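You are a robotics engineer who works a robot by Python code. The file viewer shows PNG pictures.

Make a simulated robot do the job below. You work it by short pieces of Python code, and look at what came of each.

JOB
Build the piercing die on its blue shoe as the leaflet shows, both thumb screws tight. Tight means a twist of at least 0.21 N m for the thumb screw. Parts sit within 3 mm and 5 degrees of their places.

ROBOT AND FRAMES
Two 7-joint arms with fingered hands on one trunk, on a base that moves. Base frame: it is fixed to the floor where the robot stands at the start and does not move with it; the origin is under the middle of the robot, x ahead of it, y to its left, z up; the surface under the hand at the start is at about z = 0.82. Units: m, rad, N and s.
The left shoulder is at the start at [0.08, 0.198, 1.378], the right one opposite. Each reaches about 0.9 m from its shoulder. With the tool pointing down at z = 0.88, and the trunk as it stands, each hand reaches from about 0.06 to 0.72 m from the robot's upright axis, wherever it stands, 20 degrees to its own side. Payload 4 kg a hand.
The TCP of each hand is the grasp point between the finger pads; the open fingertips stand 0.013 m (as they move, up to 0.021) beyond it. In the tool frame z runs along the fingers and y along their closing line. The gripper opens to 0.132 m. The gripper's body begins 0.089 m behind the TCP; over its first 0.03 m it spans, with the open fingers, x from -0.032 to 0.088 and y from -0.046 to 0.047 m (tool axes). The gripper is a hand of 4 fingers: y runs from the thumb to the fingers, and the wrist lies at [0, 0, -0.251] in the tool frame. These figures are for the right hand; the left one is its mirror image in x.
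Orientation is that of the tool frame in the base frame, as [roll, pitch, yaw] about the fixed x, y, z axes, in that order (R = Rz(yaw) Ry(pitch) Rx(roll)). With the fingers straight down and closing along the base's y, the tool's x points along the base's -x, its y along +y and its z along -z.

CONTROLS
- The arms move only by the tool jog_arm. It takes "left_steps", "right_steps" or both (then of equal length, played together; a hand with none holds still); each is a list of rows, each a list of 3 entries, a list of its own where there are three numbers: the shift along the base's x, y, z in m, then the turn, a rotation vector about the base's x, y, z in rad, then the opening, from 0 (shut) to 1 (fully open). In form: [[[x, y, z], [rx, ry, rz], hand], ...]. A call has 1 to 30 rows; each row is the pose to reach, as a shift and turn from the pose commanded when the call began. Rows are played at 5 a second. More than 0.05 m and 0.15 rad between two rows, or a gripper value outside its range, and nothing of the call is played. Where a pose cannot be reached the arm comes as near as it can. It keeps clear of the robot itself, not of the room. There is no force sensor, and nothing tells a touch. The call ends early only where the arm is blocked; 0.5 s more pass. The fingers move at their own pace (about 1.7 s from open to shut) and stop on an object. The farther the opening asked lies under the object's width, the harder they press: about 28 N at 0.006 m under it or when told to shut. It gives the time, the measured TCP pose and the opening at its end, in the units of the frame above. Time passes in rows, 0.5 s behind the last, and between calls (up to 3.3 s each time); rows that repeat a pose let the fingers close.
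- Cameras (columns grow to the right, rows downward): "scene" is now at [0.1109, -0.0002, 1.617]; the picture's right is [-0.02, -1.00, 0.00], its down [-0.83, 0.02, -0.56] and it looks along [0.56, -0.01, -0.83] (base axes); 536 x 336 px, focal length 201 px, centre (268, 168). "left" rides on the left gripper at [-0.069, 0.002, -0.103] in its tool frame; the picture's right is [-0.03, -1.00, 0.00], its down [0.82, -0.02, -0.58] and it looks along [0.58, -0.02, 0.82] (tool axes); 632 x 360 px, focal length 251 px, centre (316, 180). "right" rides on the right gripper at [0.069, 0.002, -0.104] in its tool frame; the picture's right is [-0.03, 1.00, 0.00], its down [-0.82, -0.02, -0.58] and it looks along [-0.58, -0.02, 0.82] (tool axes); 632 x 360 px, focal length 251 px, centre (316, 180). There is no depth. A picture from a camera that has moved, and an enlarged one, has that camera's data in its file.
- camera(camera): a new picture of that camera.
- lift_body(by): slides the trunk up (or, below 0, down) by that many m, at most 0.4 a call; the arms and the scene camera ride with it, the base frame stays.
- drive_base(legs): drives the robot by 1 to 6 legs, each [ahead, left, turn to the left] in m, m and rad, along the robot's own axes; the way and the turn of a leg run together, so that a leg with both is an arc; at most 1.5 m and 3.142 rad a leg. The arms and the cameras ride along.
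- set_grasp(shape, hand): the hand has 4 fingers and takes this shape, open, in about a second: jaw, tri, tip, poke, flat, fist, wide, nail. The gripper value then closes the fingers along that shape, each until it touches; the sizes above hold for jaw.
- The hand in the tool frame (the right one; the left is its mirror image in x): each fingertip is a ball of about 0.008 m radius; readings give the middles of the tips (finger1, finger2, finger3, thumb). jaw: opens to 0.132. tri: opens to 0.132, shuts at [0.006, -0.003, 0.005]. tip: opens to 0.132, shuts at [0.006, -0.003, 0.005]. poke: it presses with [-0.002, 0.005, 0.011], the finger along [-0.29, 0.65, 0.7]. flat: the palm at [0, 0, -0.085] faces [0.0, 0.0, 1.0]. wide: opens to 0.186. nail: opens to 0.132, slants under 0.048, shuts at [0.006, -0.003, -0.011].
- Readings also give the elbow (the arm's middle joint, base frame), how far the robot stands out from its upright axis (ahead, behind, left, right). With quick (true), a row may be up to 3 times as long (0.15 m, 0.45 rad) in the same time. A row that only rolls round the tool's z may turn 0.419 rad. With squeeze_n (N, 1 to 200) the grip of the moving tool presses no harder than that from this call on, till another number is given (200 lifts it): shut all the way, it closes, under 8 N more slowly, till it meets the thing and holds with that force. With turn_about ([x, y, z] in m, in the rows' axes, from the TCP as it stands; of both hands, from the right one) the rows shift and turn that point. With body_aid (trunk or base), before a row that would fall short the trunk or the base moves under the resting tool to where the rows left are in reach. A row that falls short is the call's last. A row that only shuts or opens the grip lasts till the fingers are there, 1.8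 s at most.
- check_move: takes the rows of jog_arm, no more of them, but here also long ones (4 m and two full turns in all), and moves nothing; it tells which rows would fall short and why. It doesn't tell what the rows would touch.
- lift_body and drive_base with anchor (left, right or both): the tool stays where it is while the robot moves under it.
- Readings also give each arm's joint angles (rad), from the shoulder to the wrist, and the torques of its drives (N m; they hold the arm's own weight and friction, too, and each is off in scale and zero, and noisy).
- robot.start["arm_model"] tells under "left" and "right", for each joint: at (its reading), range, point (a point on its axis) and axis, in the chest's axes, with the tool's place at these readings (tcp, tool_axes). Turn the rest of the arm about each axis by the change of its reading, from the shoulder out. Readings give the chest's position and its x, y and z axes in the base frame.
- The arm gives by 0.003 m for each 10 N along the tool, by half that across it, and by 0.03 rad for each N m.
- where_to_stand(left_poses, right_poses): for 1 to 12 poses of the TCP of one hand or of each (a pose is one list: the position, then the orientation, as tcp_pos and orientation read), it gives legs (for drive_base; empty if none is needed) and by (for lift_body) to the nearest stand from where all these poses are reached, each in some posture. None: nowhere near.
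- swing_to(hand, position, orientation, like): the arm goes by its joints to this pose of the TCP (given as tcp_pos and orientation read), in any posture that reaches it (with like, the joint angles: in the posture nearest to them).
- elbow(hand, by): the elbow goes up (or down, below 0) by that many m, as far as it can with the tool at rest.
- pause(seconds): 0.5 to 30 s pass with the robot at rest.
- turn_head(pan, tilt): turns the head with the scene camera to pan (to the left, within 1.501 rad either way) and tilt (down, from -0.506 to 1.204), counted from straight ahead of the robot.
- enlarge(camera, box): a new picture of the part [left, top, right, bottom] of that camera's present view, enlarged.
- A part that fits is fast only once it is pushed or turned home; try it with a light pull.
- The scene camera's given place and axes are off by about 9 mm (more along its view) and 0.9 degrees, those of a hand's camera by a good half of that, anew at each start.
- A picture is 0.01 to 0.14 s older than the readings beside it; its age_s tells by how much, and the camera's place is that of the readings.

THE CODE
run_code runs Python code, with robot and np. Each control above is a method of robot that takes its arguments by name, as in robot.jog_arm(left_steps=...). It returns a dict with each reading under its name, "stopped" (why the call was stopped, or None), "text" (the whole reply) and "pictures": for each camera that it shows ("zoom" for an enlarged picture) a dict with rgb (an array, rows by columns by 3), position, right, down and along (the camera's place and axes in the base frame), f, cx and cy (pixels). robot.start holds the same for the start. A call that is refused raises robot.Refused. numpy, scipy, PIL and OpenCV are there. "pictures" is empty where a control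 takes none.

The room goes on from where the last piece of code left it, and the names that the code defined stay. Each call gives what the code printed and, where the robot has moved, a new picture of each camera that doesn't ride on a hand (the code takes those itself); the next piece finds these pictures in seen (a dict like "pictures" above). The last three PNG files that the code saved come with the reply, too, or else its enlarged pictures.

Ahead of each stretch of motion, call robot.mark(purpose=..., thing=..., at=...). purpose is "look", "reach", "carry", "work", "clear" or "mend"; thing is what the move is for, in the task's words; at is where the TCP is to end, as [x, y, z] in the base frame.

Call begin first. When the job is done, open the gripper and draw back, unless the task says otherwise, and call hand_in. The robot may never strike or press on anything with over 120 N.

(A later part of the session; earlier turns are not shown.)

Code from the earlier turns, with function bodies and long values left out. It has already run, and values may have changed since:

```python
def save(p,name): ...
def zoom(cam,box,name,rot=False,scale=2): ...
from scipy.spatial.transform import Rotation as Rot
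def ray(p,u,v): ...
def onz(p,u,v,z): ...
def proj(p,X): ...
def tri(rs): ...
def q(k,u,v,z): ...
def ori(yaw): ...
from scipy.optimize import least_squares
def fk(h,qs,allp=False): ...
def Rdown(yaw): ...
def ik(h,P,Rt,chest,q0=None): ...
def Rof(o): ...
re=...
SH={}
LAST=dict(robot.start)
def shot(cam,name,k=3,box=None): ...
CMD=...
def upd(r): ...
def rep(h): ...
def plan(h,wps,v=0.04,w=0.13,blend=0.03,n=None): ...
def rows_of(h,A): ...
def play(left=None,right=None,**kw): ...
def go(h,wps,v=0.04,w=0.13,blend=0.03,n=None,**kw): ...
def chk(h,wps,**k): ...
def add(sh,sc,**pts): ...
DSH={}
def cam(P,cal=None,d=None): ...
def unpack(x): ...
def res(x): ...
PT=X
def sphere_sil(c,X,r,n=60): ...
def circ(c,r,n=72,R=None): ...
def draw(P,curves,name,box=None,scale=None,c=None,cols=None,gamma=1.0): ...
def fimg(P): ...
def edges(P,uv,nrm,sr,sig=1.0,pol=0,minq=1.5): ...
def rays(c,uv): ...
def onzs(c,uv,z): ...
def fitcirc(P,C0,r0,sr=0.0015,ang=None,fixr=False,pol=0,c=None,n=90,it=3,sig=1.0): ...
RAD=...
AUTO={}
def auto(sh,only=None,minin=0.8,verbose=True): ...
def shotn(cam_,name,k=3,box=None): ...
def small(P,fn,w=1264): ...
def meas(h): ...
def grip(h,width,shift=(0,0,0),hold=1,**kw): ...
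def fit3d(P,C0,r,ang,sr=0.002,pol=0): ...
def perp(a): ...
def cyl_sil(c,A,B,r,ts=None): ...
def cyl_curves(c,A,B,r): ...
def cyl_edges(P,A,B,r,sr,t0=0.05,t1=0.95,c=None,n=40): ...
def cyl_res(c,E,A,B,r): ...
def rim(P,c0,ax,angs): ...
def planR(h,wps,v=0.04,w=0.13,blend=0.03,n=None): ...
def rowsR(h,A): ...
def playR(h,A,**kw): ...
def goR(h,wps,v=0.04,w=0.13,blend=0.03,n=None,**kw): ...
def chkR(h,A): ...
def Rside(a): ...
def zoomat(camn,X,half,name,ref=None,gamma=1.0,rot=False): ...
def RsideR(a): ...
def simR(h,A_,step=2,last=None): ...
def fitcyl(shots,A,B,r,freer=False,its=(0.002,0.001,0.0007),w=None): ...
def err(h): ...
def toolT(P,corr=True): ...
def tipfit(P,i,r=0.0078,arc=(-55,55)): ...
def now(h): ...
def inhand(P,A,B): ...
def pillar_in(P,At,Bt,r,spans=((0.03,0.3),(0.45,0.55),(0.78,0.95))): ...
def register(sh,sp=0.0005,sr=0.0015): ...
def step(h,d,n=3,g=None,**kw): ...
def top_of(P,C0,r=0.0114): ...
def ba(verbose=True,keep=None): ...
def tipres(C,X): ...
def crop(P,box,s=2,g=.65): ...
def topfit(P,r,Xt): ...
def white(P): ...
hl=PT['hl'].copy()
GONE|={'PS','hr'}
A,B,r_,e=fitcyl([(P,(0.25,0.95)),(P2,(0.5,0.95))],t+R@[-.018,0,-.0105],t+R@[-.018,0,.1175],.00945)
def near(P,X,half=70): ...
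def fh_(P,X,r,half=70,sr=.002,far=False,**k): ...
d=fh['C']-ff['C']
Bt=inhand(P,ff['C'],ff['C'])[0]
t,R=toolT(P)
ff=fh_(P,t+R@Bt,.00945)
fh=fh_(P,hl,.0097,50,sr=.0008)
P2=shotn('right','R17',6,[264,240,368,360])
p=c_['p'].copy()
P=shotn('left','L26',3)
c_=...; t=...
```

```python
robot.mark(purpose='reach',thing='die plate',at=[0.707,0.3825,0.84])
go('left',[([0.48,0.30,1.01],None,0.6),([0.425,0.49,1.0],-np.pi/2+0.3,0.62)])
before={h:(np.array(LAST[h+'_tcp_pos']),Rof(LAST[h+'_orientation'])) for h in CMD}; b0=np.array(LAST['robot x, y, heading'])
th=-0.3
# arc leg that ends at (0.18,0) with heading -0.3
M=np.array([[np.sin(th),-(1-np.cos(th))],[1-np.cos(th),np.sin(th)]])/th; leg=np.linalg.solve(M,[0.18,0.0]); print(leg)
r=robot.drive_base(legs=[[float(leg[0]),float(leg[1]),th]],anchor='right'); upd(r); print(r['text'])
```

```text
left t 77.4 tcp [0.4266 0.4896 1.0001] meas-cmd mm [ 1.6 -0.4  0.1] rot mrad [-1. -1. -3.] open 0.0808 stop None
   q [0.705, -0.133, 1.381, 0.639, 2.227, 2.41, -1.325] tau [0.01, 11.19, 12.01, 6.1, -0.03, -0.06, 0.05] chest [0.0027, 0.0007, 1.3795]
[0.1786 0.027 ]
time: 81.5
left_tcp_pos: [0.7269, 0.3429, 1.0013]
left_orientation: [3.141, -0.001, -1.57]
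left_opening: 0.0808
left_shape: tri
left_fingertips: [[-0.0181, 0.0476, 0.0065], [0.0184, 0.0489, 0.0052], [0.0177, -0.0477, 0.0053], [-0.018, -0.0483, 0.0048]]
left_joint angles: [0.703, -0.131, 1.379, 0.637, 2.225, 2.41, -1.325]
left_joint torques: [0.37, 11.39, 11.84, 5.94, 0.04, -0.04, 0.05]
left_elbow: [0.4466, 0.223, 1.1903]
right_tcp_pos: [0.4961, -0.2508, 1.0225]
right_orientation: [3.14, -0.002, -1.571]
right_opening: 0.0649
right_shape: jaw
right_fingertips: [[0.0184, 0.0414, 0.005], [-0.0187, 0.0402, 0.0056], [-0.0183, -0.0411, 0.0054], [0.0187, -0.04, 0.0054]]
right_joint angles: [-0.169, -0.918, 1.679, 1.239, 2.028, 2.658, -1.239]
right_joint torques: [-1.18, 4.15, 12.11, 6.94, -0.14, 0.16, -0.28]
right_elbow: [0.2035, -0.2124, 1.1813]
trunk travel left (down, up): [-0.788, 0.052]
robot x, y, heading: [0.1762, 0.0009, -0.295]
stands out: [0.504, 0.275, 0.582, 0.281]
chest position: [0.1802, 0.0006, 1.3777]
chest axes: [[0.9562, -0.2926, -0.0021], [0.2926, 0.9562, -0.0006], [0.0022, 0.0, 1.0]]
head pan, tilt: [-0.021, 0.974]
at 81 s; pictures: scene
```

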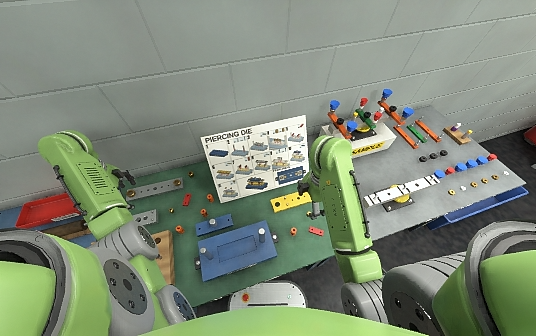

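```python
CMD['left'].update(p=meas('left')-[0.0005,0,0.001],yaw=-1.567,R=Rdown(-1.567)); CMD['right'].update(p=meas('right')-[-.001,-.001,0.002],yaw=1.5*np.pi,R=Rdown(1.5*np.pi))
P=shotn('left','L27',3); auto('L27'); register('L27',.001); small(P,'a.png')
P2=shotn('right','R18',3); auto('R18'); register('R18',.001); small(P2,'b.png')
```

```text
L27 tl(-0.5 -0.4) tr(-0.6 -0.2) ys2(-0.6 1.4) rl1(-0.5 -0.6) rl2(-0.5 -0.6) s1(-0.6 -0.6) s2(-0.6 -0.5) br(-0.2 1.6) bl(-0.5 -0.5) hc(-0.2 -0.7) h2(-0.2 -0.7) h1(-0.2 -0.6) dr(-0.4 -0.7)
reg L27 [ 0.5 -0.9 -0.2 -1.2 -0.  -0.9] 13 0.18
R18 yc(-0.4 0.5) ys1(-0.4 0.5) ys2(-0.5 0.5) rr1(-0.7 1.0) rr2(-0.6 0.9) s4(-0.3 1.0) br(-0.5 0.8)
reg R18 [-0.4 -0.7 -0.1  0.3  0.6 -2.2] 7 0.26
at 81 s; pictures: a.png, b.png
```

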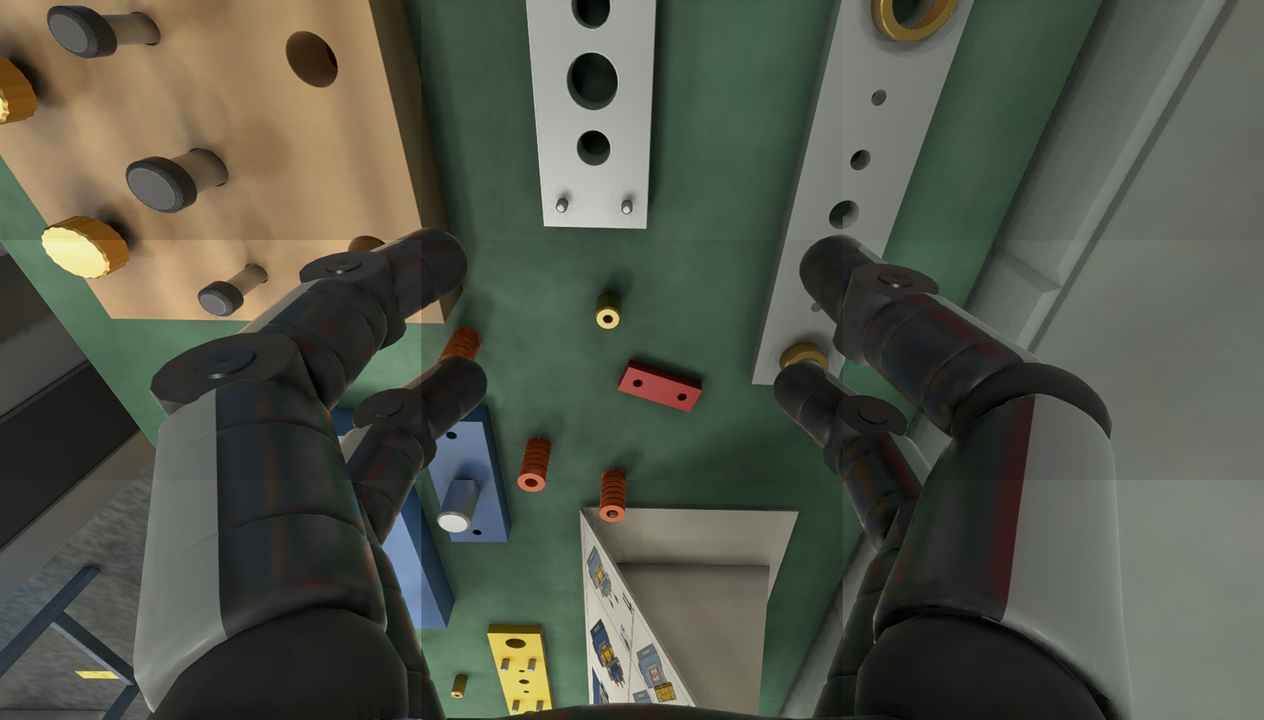

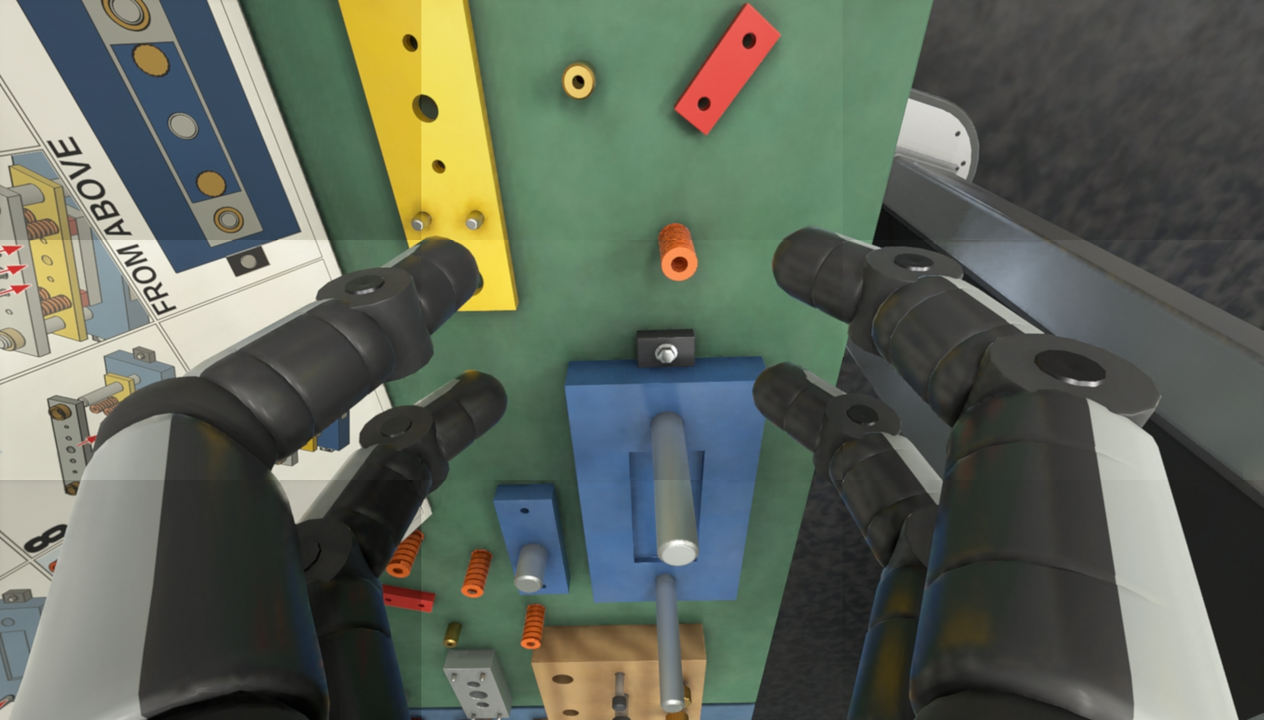

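```python
def rect_pts(x,z):
    c,s=np.cos(x[2]),np.sin(x[2]); R=np.array([[c,-s],[s,c]]); k=np.array([[1,-1],[1,1],[-1,1],[-1,-1]])*x[3:5]
    return np.c_[k@R.T+x[:2],np.full(4,z)]   # edges: 0 +x side, 1 +y end, 2 -x side, 3 -y end
def rect_curves(x,z,n=40):
    K=rect_pts(x,z); return [K[i]+np.outer(np.linspace(0,1,n),K[(i+1)%4]-K[i]) for i in range(4)]
def line_edges(P,A,B,sr,t0=.05,t1=.95,n=40,c=None,pol=0):
    c=cam(P) if c is None else c; L=A+np.outer(np.linspace(t0,t1,n),B-A); uv=proj(c,L); d=uv[-1]-uv[0]; d/=np.linalg.norm(d); nr=np.tile([d[1],-d[0]],(n,1))
    ppm=c['f']/np.linalg.norm(L.mean(0)-c['position']); E,ok=edges(P,uv,nr,max(2,sr*ppm),pol=pol); return E[ok]
def fitrect(spec,x,z,fix=False,its=(.002,.001,.0006)):
    x=np.array(x,float); x0=x.copy()
    for sr in its:
        K=rect_pts(x,z); D=[]
        for P,e,t0,t1 in spec:
            E=line_edges(P,K[e],K[(e+1)%4],sr,t0,t1)
            if len(E): D.append((e,onzs(cam(P),E,z)[:,:2]))
        def f(y,split=False):
            c,s=np.cos(y[2]),np.sin(y[2]); R=np.array([[c,-s],[s,c]]); r=[]
            for e,W in D:
                u=(W-y[:2])@R; r.append(([u[:,0]-y[3],u[:,1]-y[4],-u[:,0]-y[3],-u[:,1]-y[4]][e])*1e3)
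            return r if split else np.r_[np.concatenate(r),(y[3:]-x0[3:])*(1e6 if fix else 10),(y[:3]-x0[:3])*10]
        x=least_squares(f,x,loss='cauchy',f_scale=.15,x_scale=1e-3).x
    return x,[(e,len(r),round(float(np.median(r)),2)) for (e,W),r in zip(D,f(x,True))]
zd=PT['dr'][2]
x,e=fitrect([(SH[s],k,.05,.95) for s in['Zparts'] for k in range(4)]+[(SH['L27'],0,.05,.6),(SH['L27'],2,.4,.95),(SH['L27'],3,.05,.95),(SH['L17'],0,.05,.8),(SH['L17'],2,.2,.7)],[.707,.3825,0,.028,.07],zd); print(x,e); DIE0=x
x,e=fitrect([(SH[s],k,.05,.95) for s in['L15','Zshoe','S1'] for k in range(4)]+[(SH['L26'],k,.05,.95) for k in(0,2,3)]+[(SH['L10'],k,.05,.95) for k in(0,1,2,3)],[.4756,.0262,0,.0283,.0703],.8507); print(x,e); POCK=x
x,e=fitrect([(SH[s],k,.05,.95) for s in['L26','Zshoe','S1','R1'] for k in range(4)],[.4756,.0262,0,.07,.135],.8507); print(x,e); SHOE=x
draw(SH['Zparts'],rect_curves(DIE0,zd),'a.png',[0,140,230,250]); 
draw(SH['L10'],rect_curves(POCK,.8507)+rect_curves(POCK,.8457),'b.png',[900,60,1480,340],gamma=.6)
```

```text
[ 0.707   0.3825 -0.0072  0.0279  0.0698] [(0, 32, 0.13), (1, 39, -0.0), (2, 29, -0.07), (3, 40, 0.0), (0, 40, -0.01), (2, 40, -0.01), (3, 40, -0.01), (0, 35, -0.05), (2, 39, 0.03)]
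[0.4756 0.0262 0.0012 0.0286 0.0704] [(0, 32, 0.11), (1, 21, 0.47), (2, 29, -0.16), (3, 37, -0.29), (0, 38, -0.06), (1, 39, 0.15), (2, 34, 0.17), (3, 31, 0.14), (0, 40, -0.02), (1, 39, 0.03), (2, 36, 0.16), (3, 38, 0.43), (0, 37, 0.05), (2, 39, -0.0), (3, 34, -0.08), (0, 23, -0.07), (1, 40, -0.11), (2, 29, 0.03), (3, 40, 0.01)]
[0.4756 0.0262 0.001  0.0698 0.1349] [(0, 27, -0.06), (1, 20, -0.19), (2, 28, 0.07), (3, 30, 0.05), (0, 36, -0.03), (1, 39, 0.01), (2, 39, -0.01), (3, 34, -0.11), (0, 40, 0.0), (1, 40, -0.01), (2, 38, -0.07), (3, 40, -0.02), (0, 28, 0.1), (1, 25, 0.21), (2, 35, -0.0), (3, 30, 0.22)]
at 81 s; pictures: a.png, b.png
```

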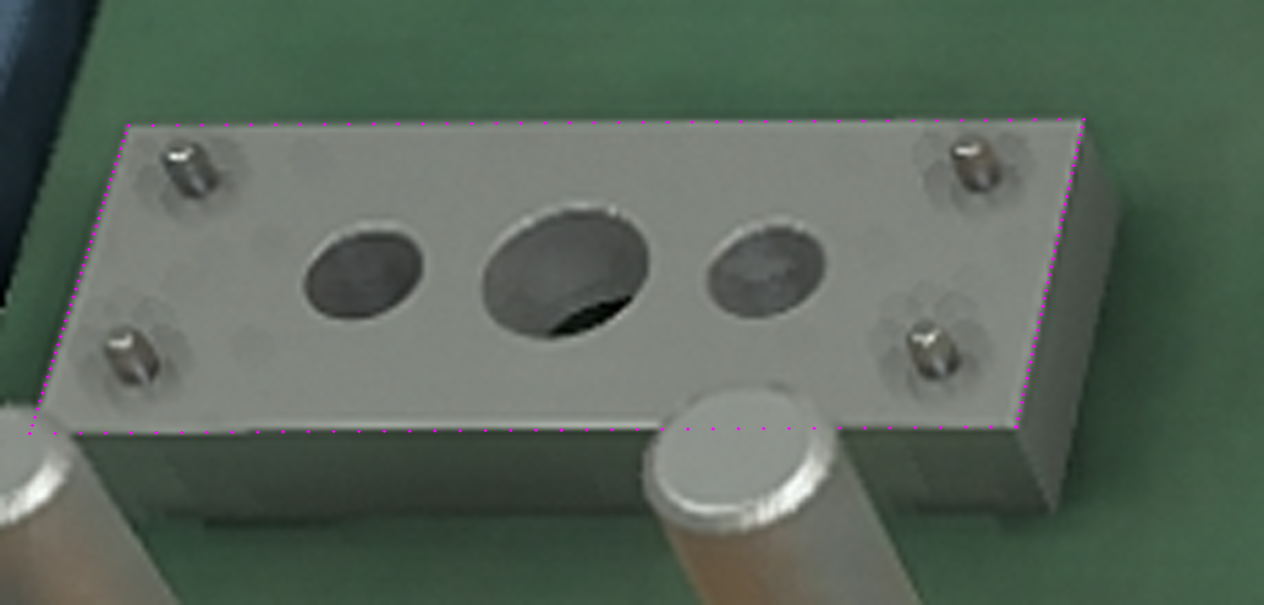

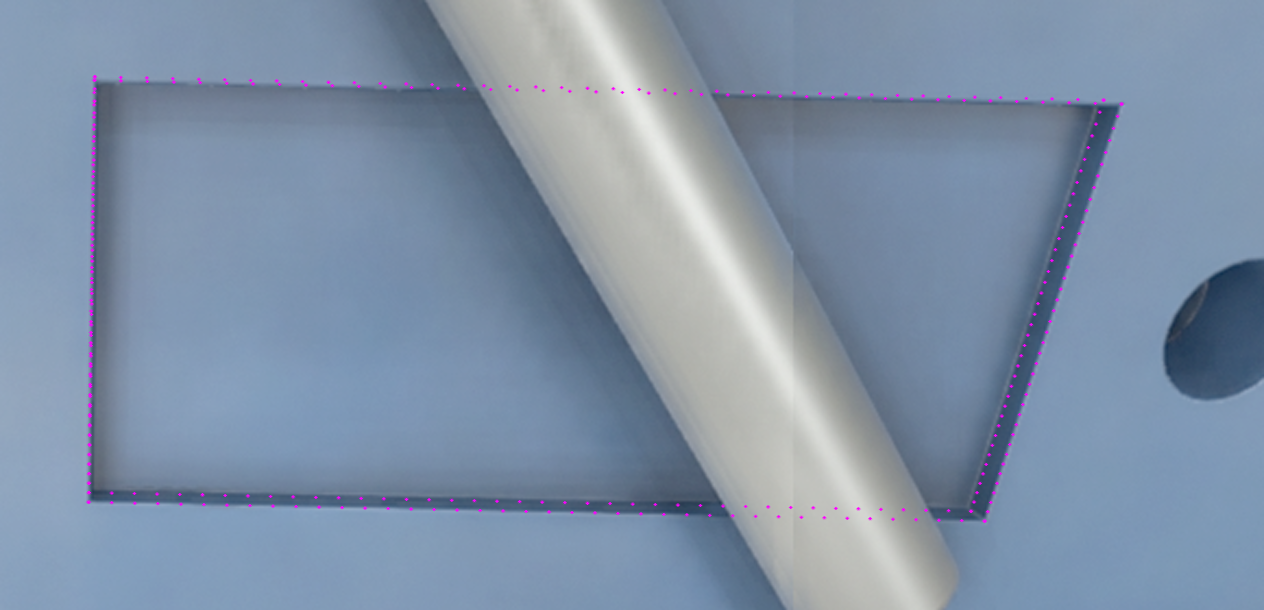

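```python
def aim(h,P,T):
    """command that brings the registered TCP of picture P to T"""
    return CMD[h]['p']+(np.array(T)-toolT(P)[0])
t,R=toolT(P); print(t,CMD['left']['p'],Rot.from_matrix(R).as_euler('xyz'))
T=np.array([0.707,0.381,0.8415]); g=aim('left',P,T)
go('left',[(g+[0,0,0.07],-1.578,0.6),(g+[0,0,0.012],None,0.57)],v=0.035,blend=0.03)
P=shotn('left','L28',3); auto('L28'); register('L28',.001); t,R=toolT(P); print(t,Rot.from_matrix(R).as_euler('xyz'))
draw(P,rect_curves(DIE0,zd),'a.png',gamma=.8)
```

```text
[0.7264 0.3429 1.0001] [0.7264 0.3429 1.0003] [-3.1413 -0.0012 -1.5703]
left t 83.0 tcp [0.7054 0.3809 0.8537] meas-cmd mm [-1.6 -0.1  0. ] rot mrad [-2.  3. -2.] open 0.0745 stop None
   q [0.798, -0.059, 0.951, 0.71, 2.505, 1.957, -1.15] tau [0.4, 11.34, 11.77, 5.98, 0.08, -0.08, 0.08] chest [0.1788, 0.0006, 1.3786]
L28 rl1(0.4 -0.1) rl2(0.3 -0.2) bl(0.2 -0.1) h1(0.8 0.3)
reg L28 [-0.2  0.1  0.8 -0.5 -0.2 -0.2] 4 0.15
[0.706  0.381  0.8548] [ 3.1389 -0.0021 -1.5784]
at 83 s; pictures: scene, a.png
```

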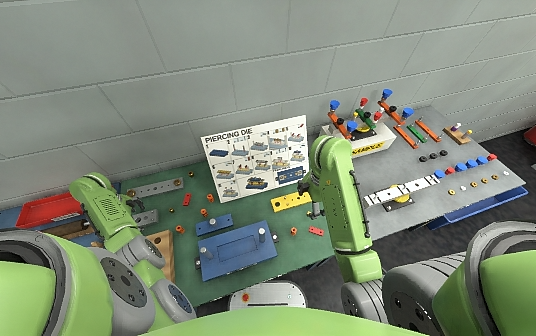

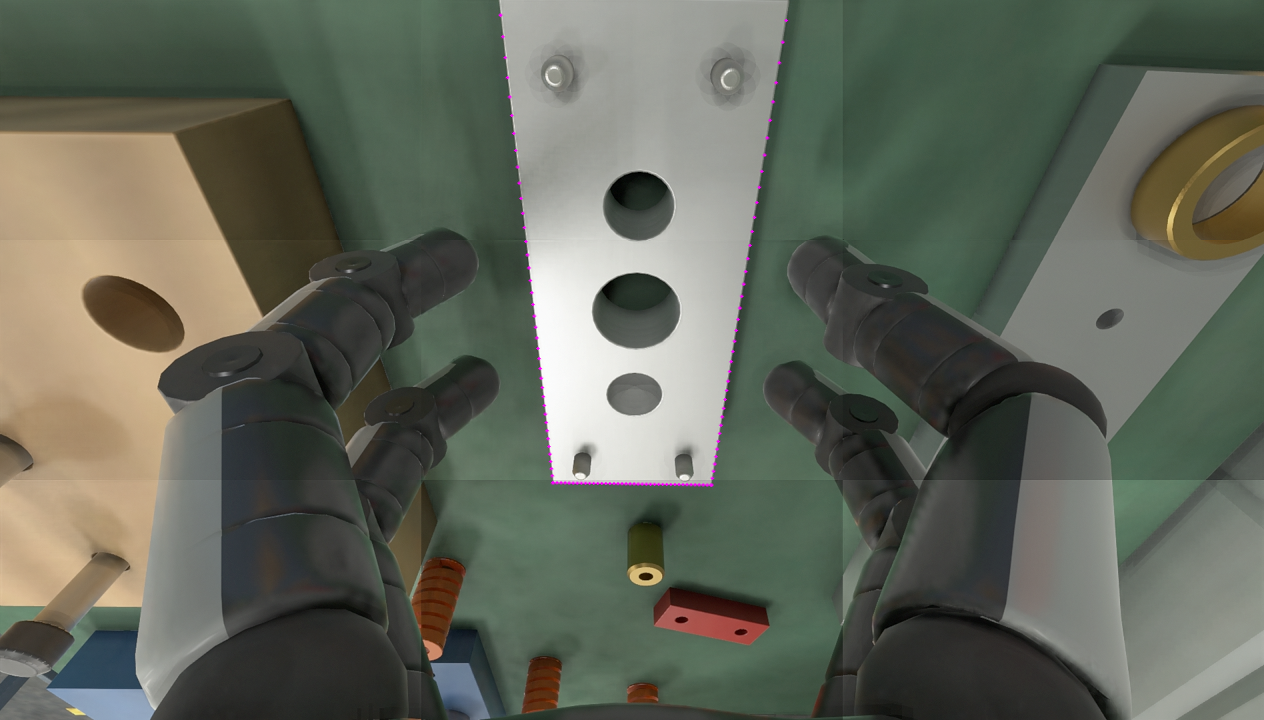

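```python
def close(h,d,sq,hold=4,n=2,g0=None):
    c=CMD[h]; p=c['p']+np.array(d); g0=c['g'] if g0 is None else g0
    A=[(c['p']+np.array(d)*u,c['R'],c['g']+(g0-c['g'])*u) for u in ([1] if n==1 else [.6,1] if n==2 else [.35,.8,1])]+[(p,c['R'],0.0)]*hold
    r=playR(h,A,squeeze_n=sq); print('   tips',LAST[h+'_fingertips']); return r
close('left',T-t,200,5,2,0.52)
P=shotn('left','L29',3,[105,0,527,360]); t,R=toolT(P); print(t)
RAD.update(dl=.0081,dc=.0116); PT['dc']=np.array([DIE0[0],DIE0[1],zd]); PT['dl']=PT['dc']+[0.0002,0.029,0]; GONE|={'dr','dl','dc'}
def holes_pose(P,Xs,rs,sr=.002):
    """3D centres (tool frame) of known round holes, depth from their spacing"""
    fs=[fitcirc(P,X,r,sr) for X,r in zip(Xs,rs)]; c=cam(P); C=np.array([f['C'] for f in fs])
    k=np.linalg.norm(np.array(Xs[0])-Xs[-1])/np.linalg.norm(C[0]-C[-1]); t,R=toolT(P)
    return (C-t)@R,k,[round(f['r']*2e3,2) for f in fs],[round(f['inl'],2) for f in fs]
H0=holes_pose(P,[PT[n] for n in('dl','dc','dr')],[.0081,.0116,.0081]); print(H0)
robot.mark(purpose='carry',thing='die plate',at=[0.4756,0.025,0.866])
step('left',[0,0,0.015],3); print(LAST['left_fingertips'])
P=shotn('left','L30',3,[105,0,527,360]); t,R=toolT(P); print(t)
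H1=holes_pose(P,list(t+H0[0]@R.T),[.0081,.0116,.0081]); print(H1); small(P,'a.png',900)
```

```text
left t 86.1 tcp [0.7088 0.3827 0.8394] meas-cmd mm [ 0.8  1.7 -1. ] rot mrad [ 0.  1. -2.] open 0.0501 stop None
   q [0.798, -0.033, 0.902, 0.7, 2.531, 1.904, -1.122] tau [-0.8, 13.45, 12.37, 6.64, 0.29, -0.02, 0.07] chest [0.1788, 0.0006, 1.3786]
   tips [[-0.0188, 0.0334, 0.0054], [0.018, 0.0334, 0.0044], [0.0182, -0.0327, 0.0052], [-0.0181, -0.0317, 0.0045]]
[0.7084 0.382  0.8402]
(array([[-0.0292,  0.0006, -0.0025],
       [-0.0003,  0.0005, -0.0025],
       [ 0.0287,  0.0005, -0.0024]]), np.float64(1.0033089523975909), [np.float64(16.84), np.float64(23.79), np.float64(16.86)], [np.float64(0.68), np.float64(0.88), np.float64(0.99)])
left t 87.2 tcp [0.706  0.3814 0.8569] meas-cmd mm [-2.   0.4  1.5] rot mrad [-2.  1. -2.] open 0.0501 stop None
   q [0.796, -0.068, 0.958, 0.721, 2.499, 1.965, -1.152] tau [-0.27, 17.47, 16.38, 9.2, 0.03, -0.14, 0.08] chest [0.1805, 0.0013, 1.3783]
[[-0.0188, 0.0334, 0.0054], [0.018, 0.0334, 0.0044], [0.0182, -0.0327, 0.0052], [-0.0181, -0.0317, 0.0045]]
[0.7052 0.3791 0.8556]
(array([[-0.0294,  0.0006, -0.0025],
       [-0.0006,  0.0005, -0.0025],
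       [ 0.0282,  0.0005, -0.0024]]), np.float64(1.0049367935244058), [np.float64(16.81), np.float64(23.73), np.float64(16.78)], [np.float64(0.7), np.float64(0.91), np.float64(0.98)])
at 87 s; pictures: scene, a.png
```

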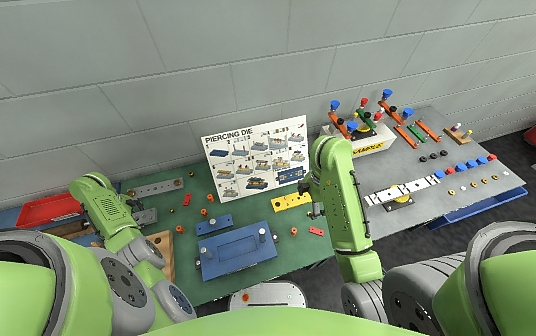

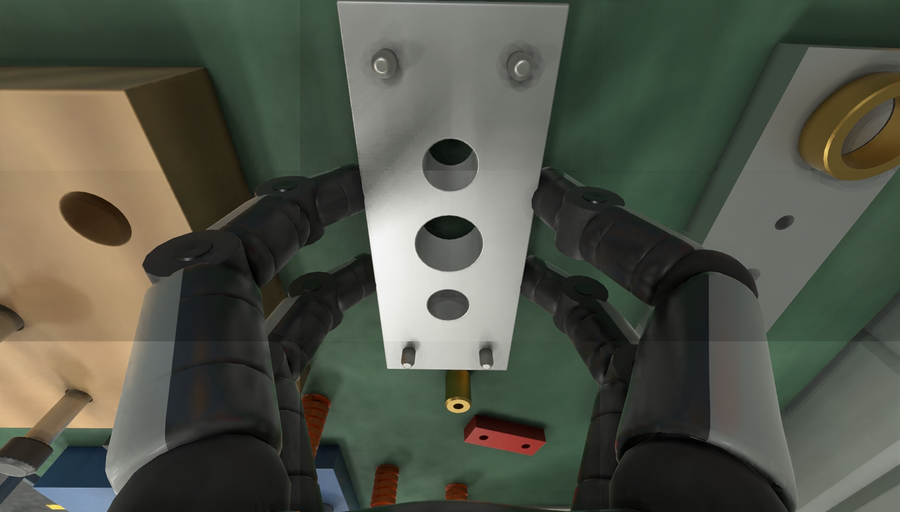

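```python
p=CMD['left']['p']
W=[([p[0],p[1]-.005,0.925],None,None),([0.69,0.17,0.93],None,None),([0.60,0.028,0.925],-1.570,None),([0.4756,0.0262,0.915],None,None),([0.4756,0.0262,0.882],None,None)]
tx=chk('left',W,v=0.035,blend=0.04)
if 'every row' in tx:
    go('left',W,v=0.035,blend=0.04); print(LAST['left_fingertips'])
    P=shotn('left','L31',3); auto('L31'); register('L31',.001); t,R=toolT(P); print(t,Rot.from_matrix(R).as_euler('xyz'))
    H1=holes_pose(P,list(t+H0[0]@R.T),[.0084,.0119,.0084]); print(H1)
    draw(P,rect_curves(POCK,.8507)+rect_curves(SHOE,.8507),'a.png',gamma=.8)
    zoomat('right',[0.4756,0.0,0.87],45,'b.png',gamma=.8)
```

```text
18 every row is in reach
left t 91.9 tcp [0.4738 0.0284 0.8818] meas-cmd mm [-1.8  2.2 -0.2] rot mrad [ 1. -1. -2.] open 0.05 stop None
   q [-0.408, -0.942, 0.979, 1.728, 2.361, 2.201, -0.073] tau [-0.18, 2.11, 11.14, 9.63, 0.05, -0.15, 0.09] chest [0.1785, -0.0001, 1.3749]
[[-0.0188, 0.0334, 0.0054], [0.018, 0.0334, 0.0044], [0.0182, -0.0327, 0.0052], [-0.0181, -0.0317, 0.0045]]
L31 tr(-1.4 -0.5) ys2(-1.9 -0.7) br(-2.0 -1.0)
reg L31 [ 1.4 -0.3  0.1 -0.1  1.2 -0.9] 3 0.19
[0.4744 0.0277 0.8825] [-3.1415  0.0015 -1.5699]
(array([[-0.0295,  0.0005, -0.0025],
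       [-0.0009,  0.0004, -0.0025],
       [ 0.0278,  0.0004, -0.0024]]), np.float64(1.0094282026135482), [np.float64(16.63), np.float64(23.52), np.float64(16.57)], [np.float64(0.8), np.float64(0.93), np.float64(0.98)])
at 92 s; pictures: scene, a.png, b.png
```

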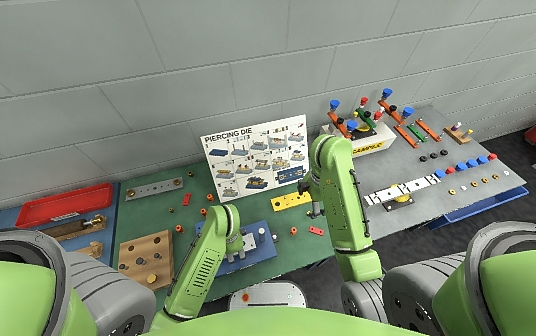

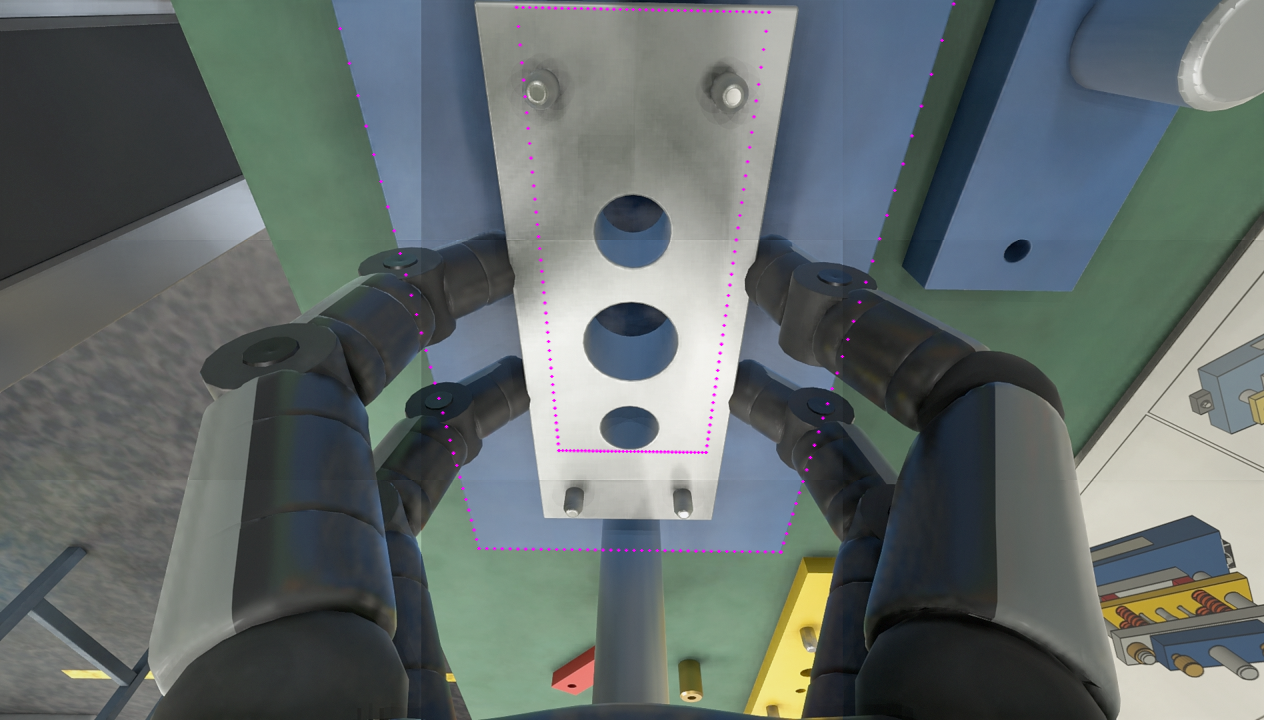

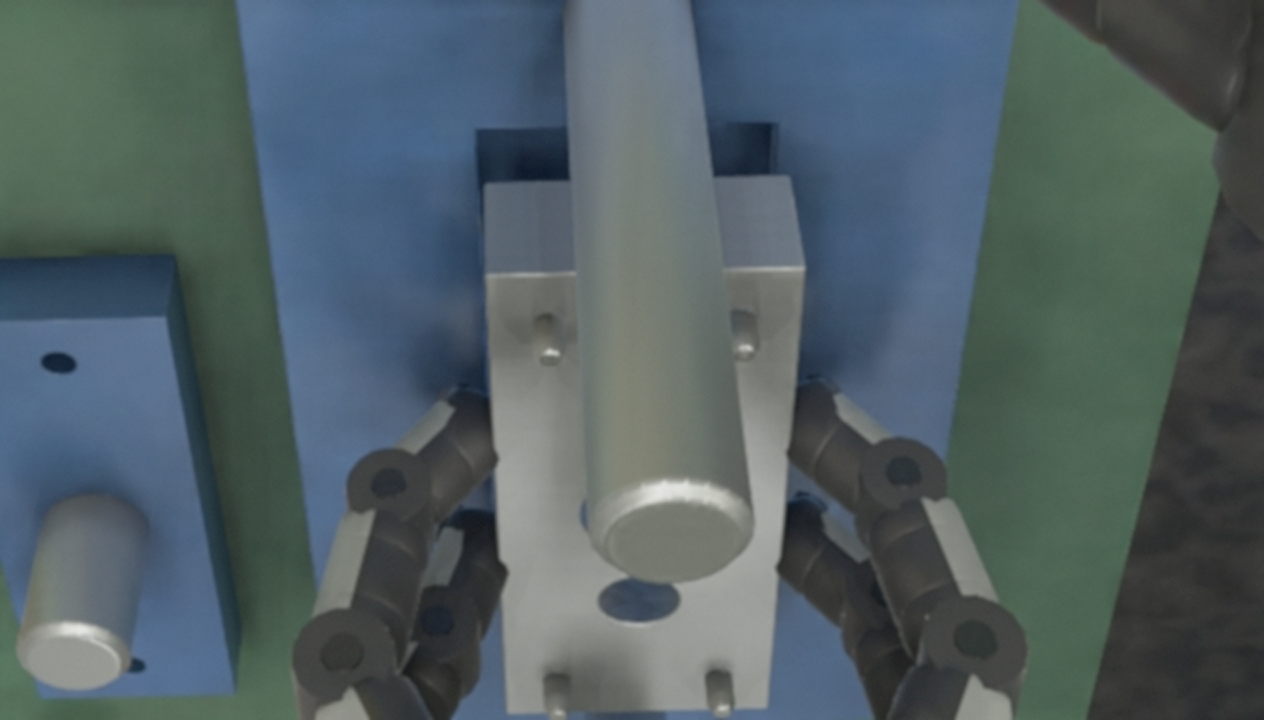

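```python
def prim_edges(P,c,prims,sr,T=None):
    out=[]
    f=(lambda X:np.asarray(X,float)) if T is None else (lambda X:T[0]+T[1]@np.asarray(X,float))
    for pr in prims:
        if pr[0]=='l':
            E=line_edges(P,f(pr[1]),f(pr[2]),sr,pr[3],pr[4],30,c)
        else:
            C=f(pr[1]); r=pr[2]; an=pr[3] if len(pr)>3 and pr[3] is not None else (0,355)
            if an[0]=='n': v=c['position']-C; a=np.degrees(np.arctan2(v[1],v[0]))+an[2]; an=(a-an[1],a+an[1])
            t=np.radians(np.linspace(*an,40)); e=np.c_[np.cos(t),np.sin(t),0*t]; uv=proj(c,C+r*e); tg=proj(c,C+r*e+1e-5*np.c_[-e[:,1],e[:,0],0*t])-uv
            nr=np.c_[tg[:,1],-tg[:,0]]; nr/=np.linalg.norm(nr,axis=1)[:,None]; E,ok=edges(P,uv,nr,max(2,sr*c['f']/np.linalg.norm(C-c['position']))); E=E[ok]
        if len(E)>=5: out.append((pr,E))
    return out
def prim_res(c,D,T=None):
    f=(lambda X:np.asarray(X,float)) if T is None else (lambda X:T[0]+T[1]@np.asarray(X,float)); r=[]
    for pr,E in D:
        if pr[0]=='l':
            a,b=proj(c,f(pr[1])),proj(c,f(pr[2])); d=(b-a)/np.linalg.norm(b-a); r.append((E-a)@[d[1],-d[0]])
        else:
            C=f(pr[1]); n=np.array([0,0,1.]) if T is None else T[1][:,2]; d=rays(c,E); W=c['position']+d*(((C-c['position'])@n)/(d@n))[:,None]
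            u=W-C; u/=np.linalg.norm(u,axis=1)[:,None]; Q=C+u*pr[2]; q=proj(c,Q); tg=proj(c,Q+1e-5*np.cross(n,u))-q; tg/=np.linalg.norm(tg,axis=1)[:,None]
            r.append((E-q)[:,0]*tg[:,1]-(E-q)[:,1]*tg[:,0])
    return r
def reg2(sh,prims,its=(.002,.001,.0006),sp=.0007,sr_=.0015):
    P=SH[sh]; ob=[o for o in AUTO.values() if o[0]==sh]; d=DSH.get(sh,np.zeros(6))
    for sr in its:
        D=prim_edges(P,cam(P,d=d),prims,sr)
        def f(x):
            c=cam(P,d=x); r=[v/1.5 for v in prim_res(c,D)]+[x/([sp]*3+[sr_]*3)*0.5]
            if ob: r.append(((proj(c,np.array([PT[o[1]] for o in ob]))-np.array([o[2:4] for o in ob]))/0.8).ravel())
            return np.concatenate(r)
        d=least_squares(f,d,x_scale=1e-3,loss='soft_l1',f_scale=0.6).x
    DSH[sh]=d; print('reg2',sh,np.round(d*1e3,1),len(ob),[(len(v),round(float(np.median(v)),1)) for v in prim_res(cam(P),D)])
def objfit(views,T,its=(.002,.001,.0006),prior=(.003,.003,.002,.02,.02,.03),verbose=True):
    T0=T; x=np.zeros(6); mk=lambda x:(T0[0]+x[:3],Rot.from_rotvec(x[3:]).as_matrix()@T0[1])
    for sr in its:
        DD=[(cam(P),prim_edges(P,cam(P),pr,sr,mk(x))) for P,pr in views]
        f=lambda y:np.concatenate([v/1.5 for c,D in DD for v in prim_res(c,D,mk(y))]+[y/prior*0.5])
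        x=least_squares(f,x,x_scale=1e-3,loss='soft_l1',f_scale=0.6).x
    if verbose: print('obj',mk(x)[0],'rot mrad',np.round(Rot.from_matrix(mk(x)[1]).as_rotvec()*1e3,1),[(len(v),round(float(np.median(v)),1)) for c,D in DD for v in prim_res(c,D,mk(x))])
    return mk(x)
def prim_curves(prims,T=None):
    f=(lambda X:np.asarray(X,float)) if T is None else (lambda X:T[0]+T[1]@np.asarray(X,float))
    return [f(p[1])+np.outer(np.linspace(p[3],p[4],30),f(p[2])-f(p[1])) if p[0]=='l' else circ(f(p[1]),p[2],40,None if T is None else T[1]) for p in prims]
def rl(K,e,t0=.04,t1=.96): return ('l',K[e],K[(e+1)%4],t0,t1)
KS=rect_pts(SHOE,.8507); KP=rect_pts(POCK,.8507); KD=rect_pts(np.array([0,0,0,.028,.07]),0)
DIEP=[rl(KD,0,.02,.25),rl(KD,0,.72,.98),rl(KD,2,.02,.3),rl(KD,2,.75,.98),rl(KD,3),('c',[0,.029,0],.0083),('c',[0,0,0],.0118),('c',[0,-.029,0],.0083)]
SHL=[rl(KS,0,.42,.72),rl(KS,2,.3,.55),rl(KS,3,.03,.35),rl(KS,3,.65,.97),rl(KS,0,.01,.08),rl(KS,2,.92,.99)]
reg2('L31',SHL); t,R=toolT(P)
Td=objfit([(P,DIEP)],(t+R@H1[0][1],np.eye(3)))
P2=shotn('right','R19',6,[264,180,368,300]); auto('R19'); reg2('R19',[rl(KP,3,.03,.25),rl(KP,3,.8,.97),rl(KS,3),rl(KS,0,.02,.4),rl(KS,2,.7,.98)])
KDb=KD-[0,0,.022]; DR=[rl(KD,3,.02,.2),rl(KD,3,.8,.98),rl(KDb,3,.02,.2),rl(KDb,3,.8,.98),rl(KD,0,.02,.3),rl(KD,2,.75,.98)]
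Td2=objfit([(P,DIEP),(P2,DR)],Td); print(POCK)
draw(P2,prim_curves(DR,Td2)+rect_curves(POCK,.8507),'a.png',gamma=.8)
```

```text
reg2 L31 [ 1.5 -0.4 -0.  -0.   1.7 -0.4] 3 [(23, -0.1), (20, 0.0), (29, -0.1), (30, -0.0), (18, 0.4), (27, 0.1)]
obj [0.4742 0.0277 0.8833] rot mrad [-1.7  1.   1.4] [(29, 0.5), (27, 0.1), (30, 0.0), (21, 0.6), (29, -0.0), (32, -0.8), (32, -0.7), (34, -0.5)]
R19 
reg2 R19 [-0.  -0.2  0.3  0.9  0.1 -2.4] 0 [(25, 0.1), (29, -0.0), (25, -0.0), (28, 0.0)]
obj [0.4742 0.0278 0.8835] rot mrad [-2.1 -1.7  1.8] [(26, 0.9), (26, 0.4), (29, 0.3), (29, 0.7), (28, 0.2), (35, -0.9), (31, -0.6), (35, -0.5), (27, -0.2), (23, -0.1), (15, 2.0), (11, 1.8), (27, 0.6), (24, 0.6)]
[0.4756 0.0262 0.0012 0.0286 0.0704]
at 92 s; pictures: a.png
```

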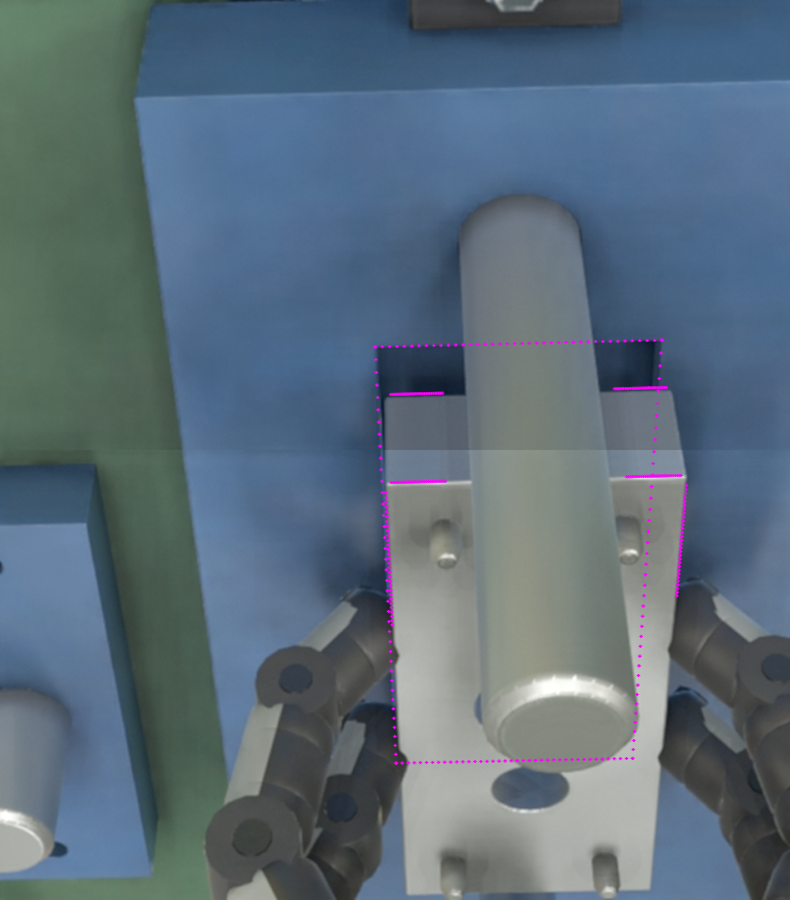

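```python
def held(P,T):
    t,R=toolT(P); return (R.T@(T[0]-t),R.T@T[1])
def world(P,Th):
    t,R=toolT(P); return (t+R@Th[0],R@Th[1])
Th=held(P,Td)
def look_die(name):
    P=shotn('left',name,3); auto(name,verbose=False); register(name,.001); reg2(name,SHL); return P,objfit([(P,DIEP)],world(P,Th))
step('left',[0.0014,-0.0016,-0.008],3)
P,Td=look_die('L32')
```

```text
left t 92.9 tcp [0.4767 0.0249 0.8744] meas-cmd mm [-0.3  0.3  0.4] rot mrad [ 1. -1. -2.] open 0.05 stop None
   q [-0.414, -0.916, 0.958, 1.709, 2.375, 2.18, -0.054] tau [-0.06, 2.79, 11.19, 9.24, 0.0, -0.07, 0.06] chest [0.1784, -0.0001, 1.3749]
reg L32 [-0.2  0.   0.2 -0.  -0.1 -0. ] 1 0.02
reg2 L32 [-0.5  0.1 -0.  -0.4  1.2 -0.7] 1 [(18, 0.0), (20, 0.1), (25, -0.2), (30, -0.0), (12, 0.4), (26, 0.1)]
obj [0.4762 0.0245 0.8754] rot mrad [-0.9  1.7  1.9] [(26, 0.6), (24, -0.1), (30, 0.0), (19, 0.6), (29, -0.0), (29, -0.6), (33, -0.6), (36, -0.5)]
at 93 s; pictures: scene, 582_zoom.png, 583_zoom.png, 584_zoom.png
```

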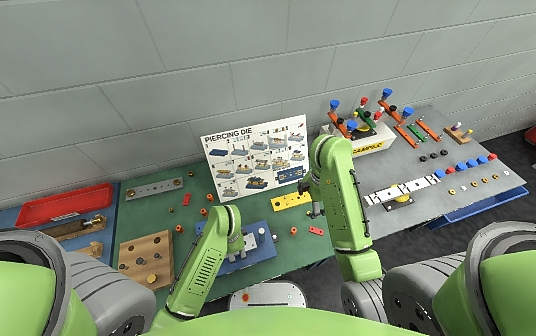

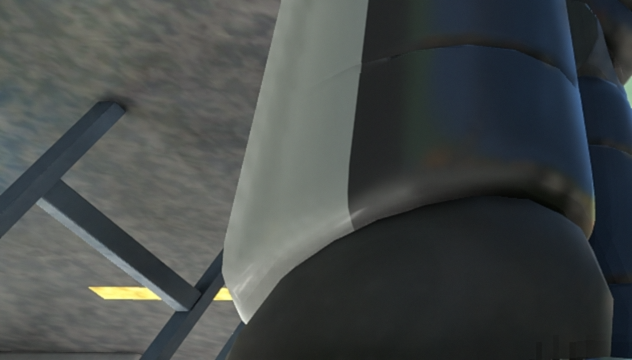

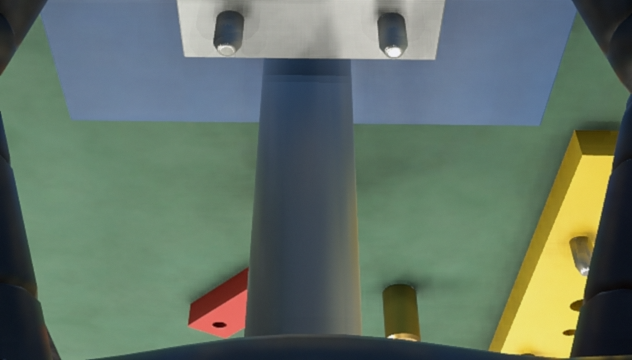

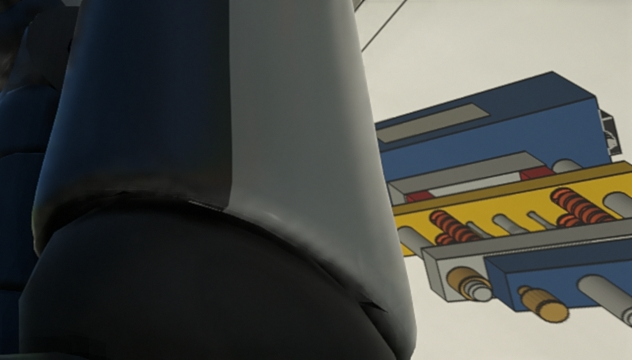

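```python
Th=held(P,Td)
step('left',[-0.0004,0.0012,-0.0015],2)
P,Td=look_die('L33'); small(P,'a.png',400)
```

```text
left t 93.7 tcp [0.4761 0.0264 0.8722] meas-cmd mm [-0.5  0.6 -0.3] rot mrad [ 1. -1. -2.] open 0.05 stop None
   q [-0.403, -0.918, 0.953, 1.712, 2.381, 2.169, -0.059] tau [0.42, 3.05, 11.08, 9.19, 0.07, -0.05, 0.01] chest [0.1783, -0.0001, 1.3749]
reg L33 [ 0.9 -0.5 -0.8  0.2  0.5 -0.1] 1 0.08
reg2 L33 [ 0.7 -0.7 -1.5 -0.7 -0.2  0.6] 1 [(19, 0.1), (17, 0.1), (28, -0.1), (29, -0.0), (13, 0.4), (29, 0.1)]
obj [0.4768 0.0271 0.8739] rot mrad [-1.5  0.3  1.7] [(26, 0.5), (24, -0.0), (30, 0.0), (20, 0.6), (29, -0.0), (29, -0.7), (37, -0.6), (36, -0.6)]
at 94 s; pictures: scene, a.png
```

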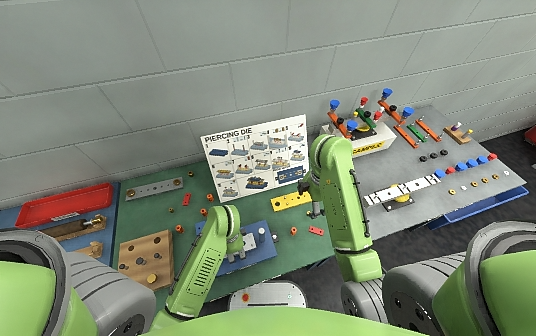

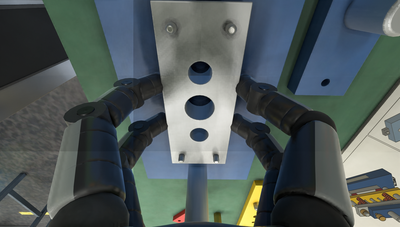

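```python
Th=held(P,Td)
c_=CMD['left'];p=c_['p']
playR('left',[(p+d,c_['R'],0) for d in np.array([[-.0007,-.0006,-.0005],[-.0008,-.0007,-.002],[-.0008,-.0007,-.0045]])])
P,Td=look_die('L34'); zoomat('right',[0.4756,-0.02,0.86],25,'b.png',gamma=.8)
```

```text
left t 94.6 tcp [0.4747 0.0257 0.8688] meas-cmd mm [-1.1  0.6  0.8] rot mrad [-1. -1. -1.] open 0.05 stop None
   q [-0.41, -0.913, 0.937, 1.712, 2.393, 2.154, -0.042] tau [0.63, 1.09, 9.86, 8.77, 0.05, 0.04, 0.05] chest [0.1784, -0.0001, 1.375]
reg L34 [ 0.7  0.2 -0.5 -0.   0.4  0.1] 1 0.03
reg2 L34 [ 0.2  0.5 -1.4 -0.1  0.9 -1. ] 1 [(22, -0.0), (19, 0.1), (28, -0.1), (29, -0.1), (17, 0.3), (30, 0.1)]
obj [0.4753 0.0256 0.8704] rot mrad [-26.5   1.3   2. ] [(27, 0.6), (26, -0.1), (30, 0.0), (23, 0.5), (30, -0.1), (32, -0.6), (32, -0.5), (33, -0.5)]
at 95 s; pictures: scene, b.png
```

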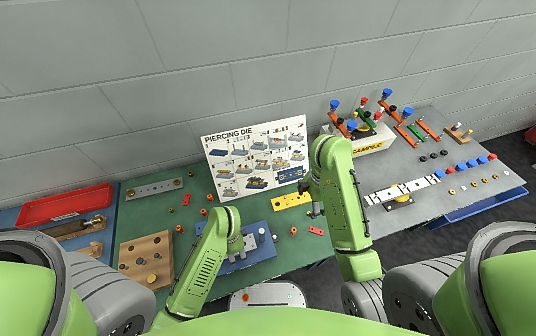

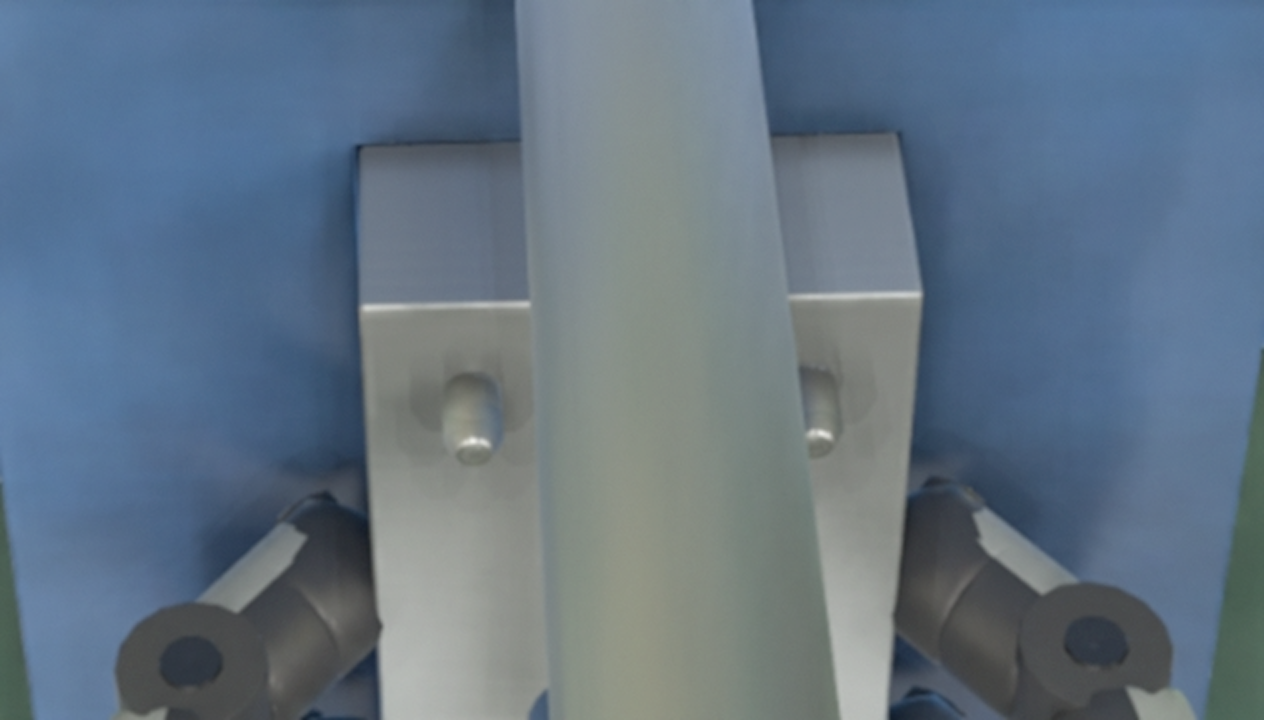

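```python
Th=held(P,Td)
c_=CMD['left'];p=c_['p']
playR('left',[(p+d,c_['R'],0) for d in np.array([[.0002,.0012,0],[.0002,.0018,-.001],[.0003,.0012,-.003]])])
P,Td=look_die('L35'); zoomat('right',[0.4756,-0.02,0.86],25,'b.png',gamma=.8)
```

```text
left t 95.5 tcp [0.4744 0.0267 0.865 ] meas-cmd mm [-1.7  0.4 -0. ] rot mrad [ 2. -1. -4.] open 0.05 stop None
   q [-0.408, -0.909, 0.929, 1.707, 2.398, 2.143, -0.038] tau [-0.1, 1.82, 10.57, 8.63, -0.34, 0.2, 0.06] chest [0.1779, -0.0007, 1.3764]
reg L35 [ 1.  -1.2 -1.   0.4  0.6 -0.2] 1 0.11
reg2 L35 [ 1.7 -1.2 -0.2  1.4  1.4 -0.1] 1 [(21, -0.0), (15, 0.1), (25, -0.2), (30, -0.0), (19, 0.3), (28, 0.1)]
obj [0.4752 0.0263 0.8664] rot mrad [-1.3  0.6  1.5] [(25, 0.6), (26, -0.1), (29, 0.0), (26, 0.4), (30, -0.0), (33, -0.6), (29, -0.6), (38, -0.5)]
at 96 s; pictures: scene, b.png
```

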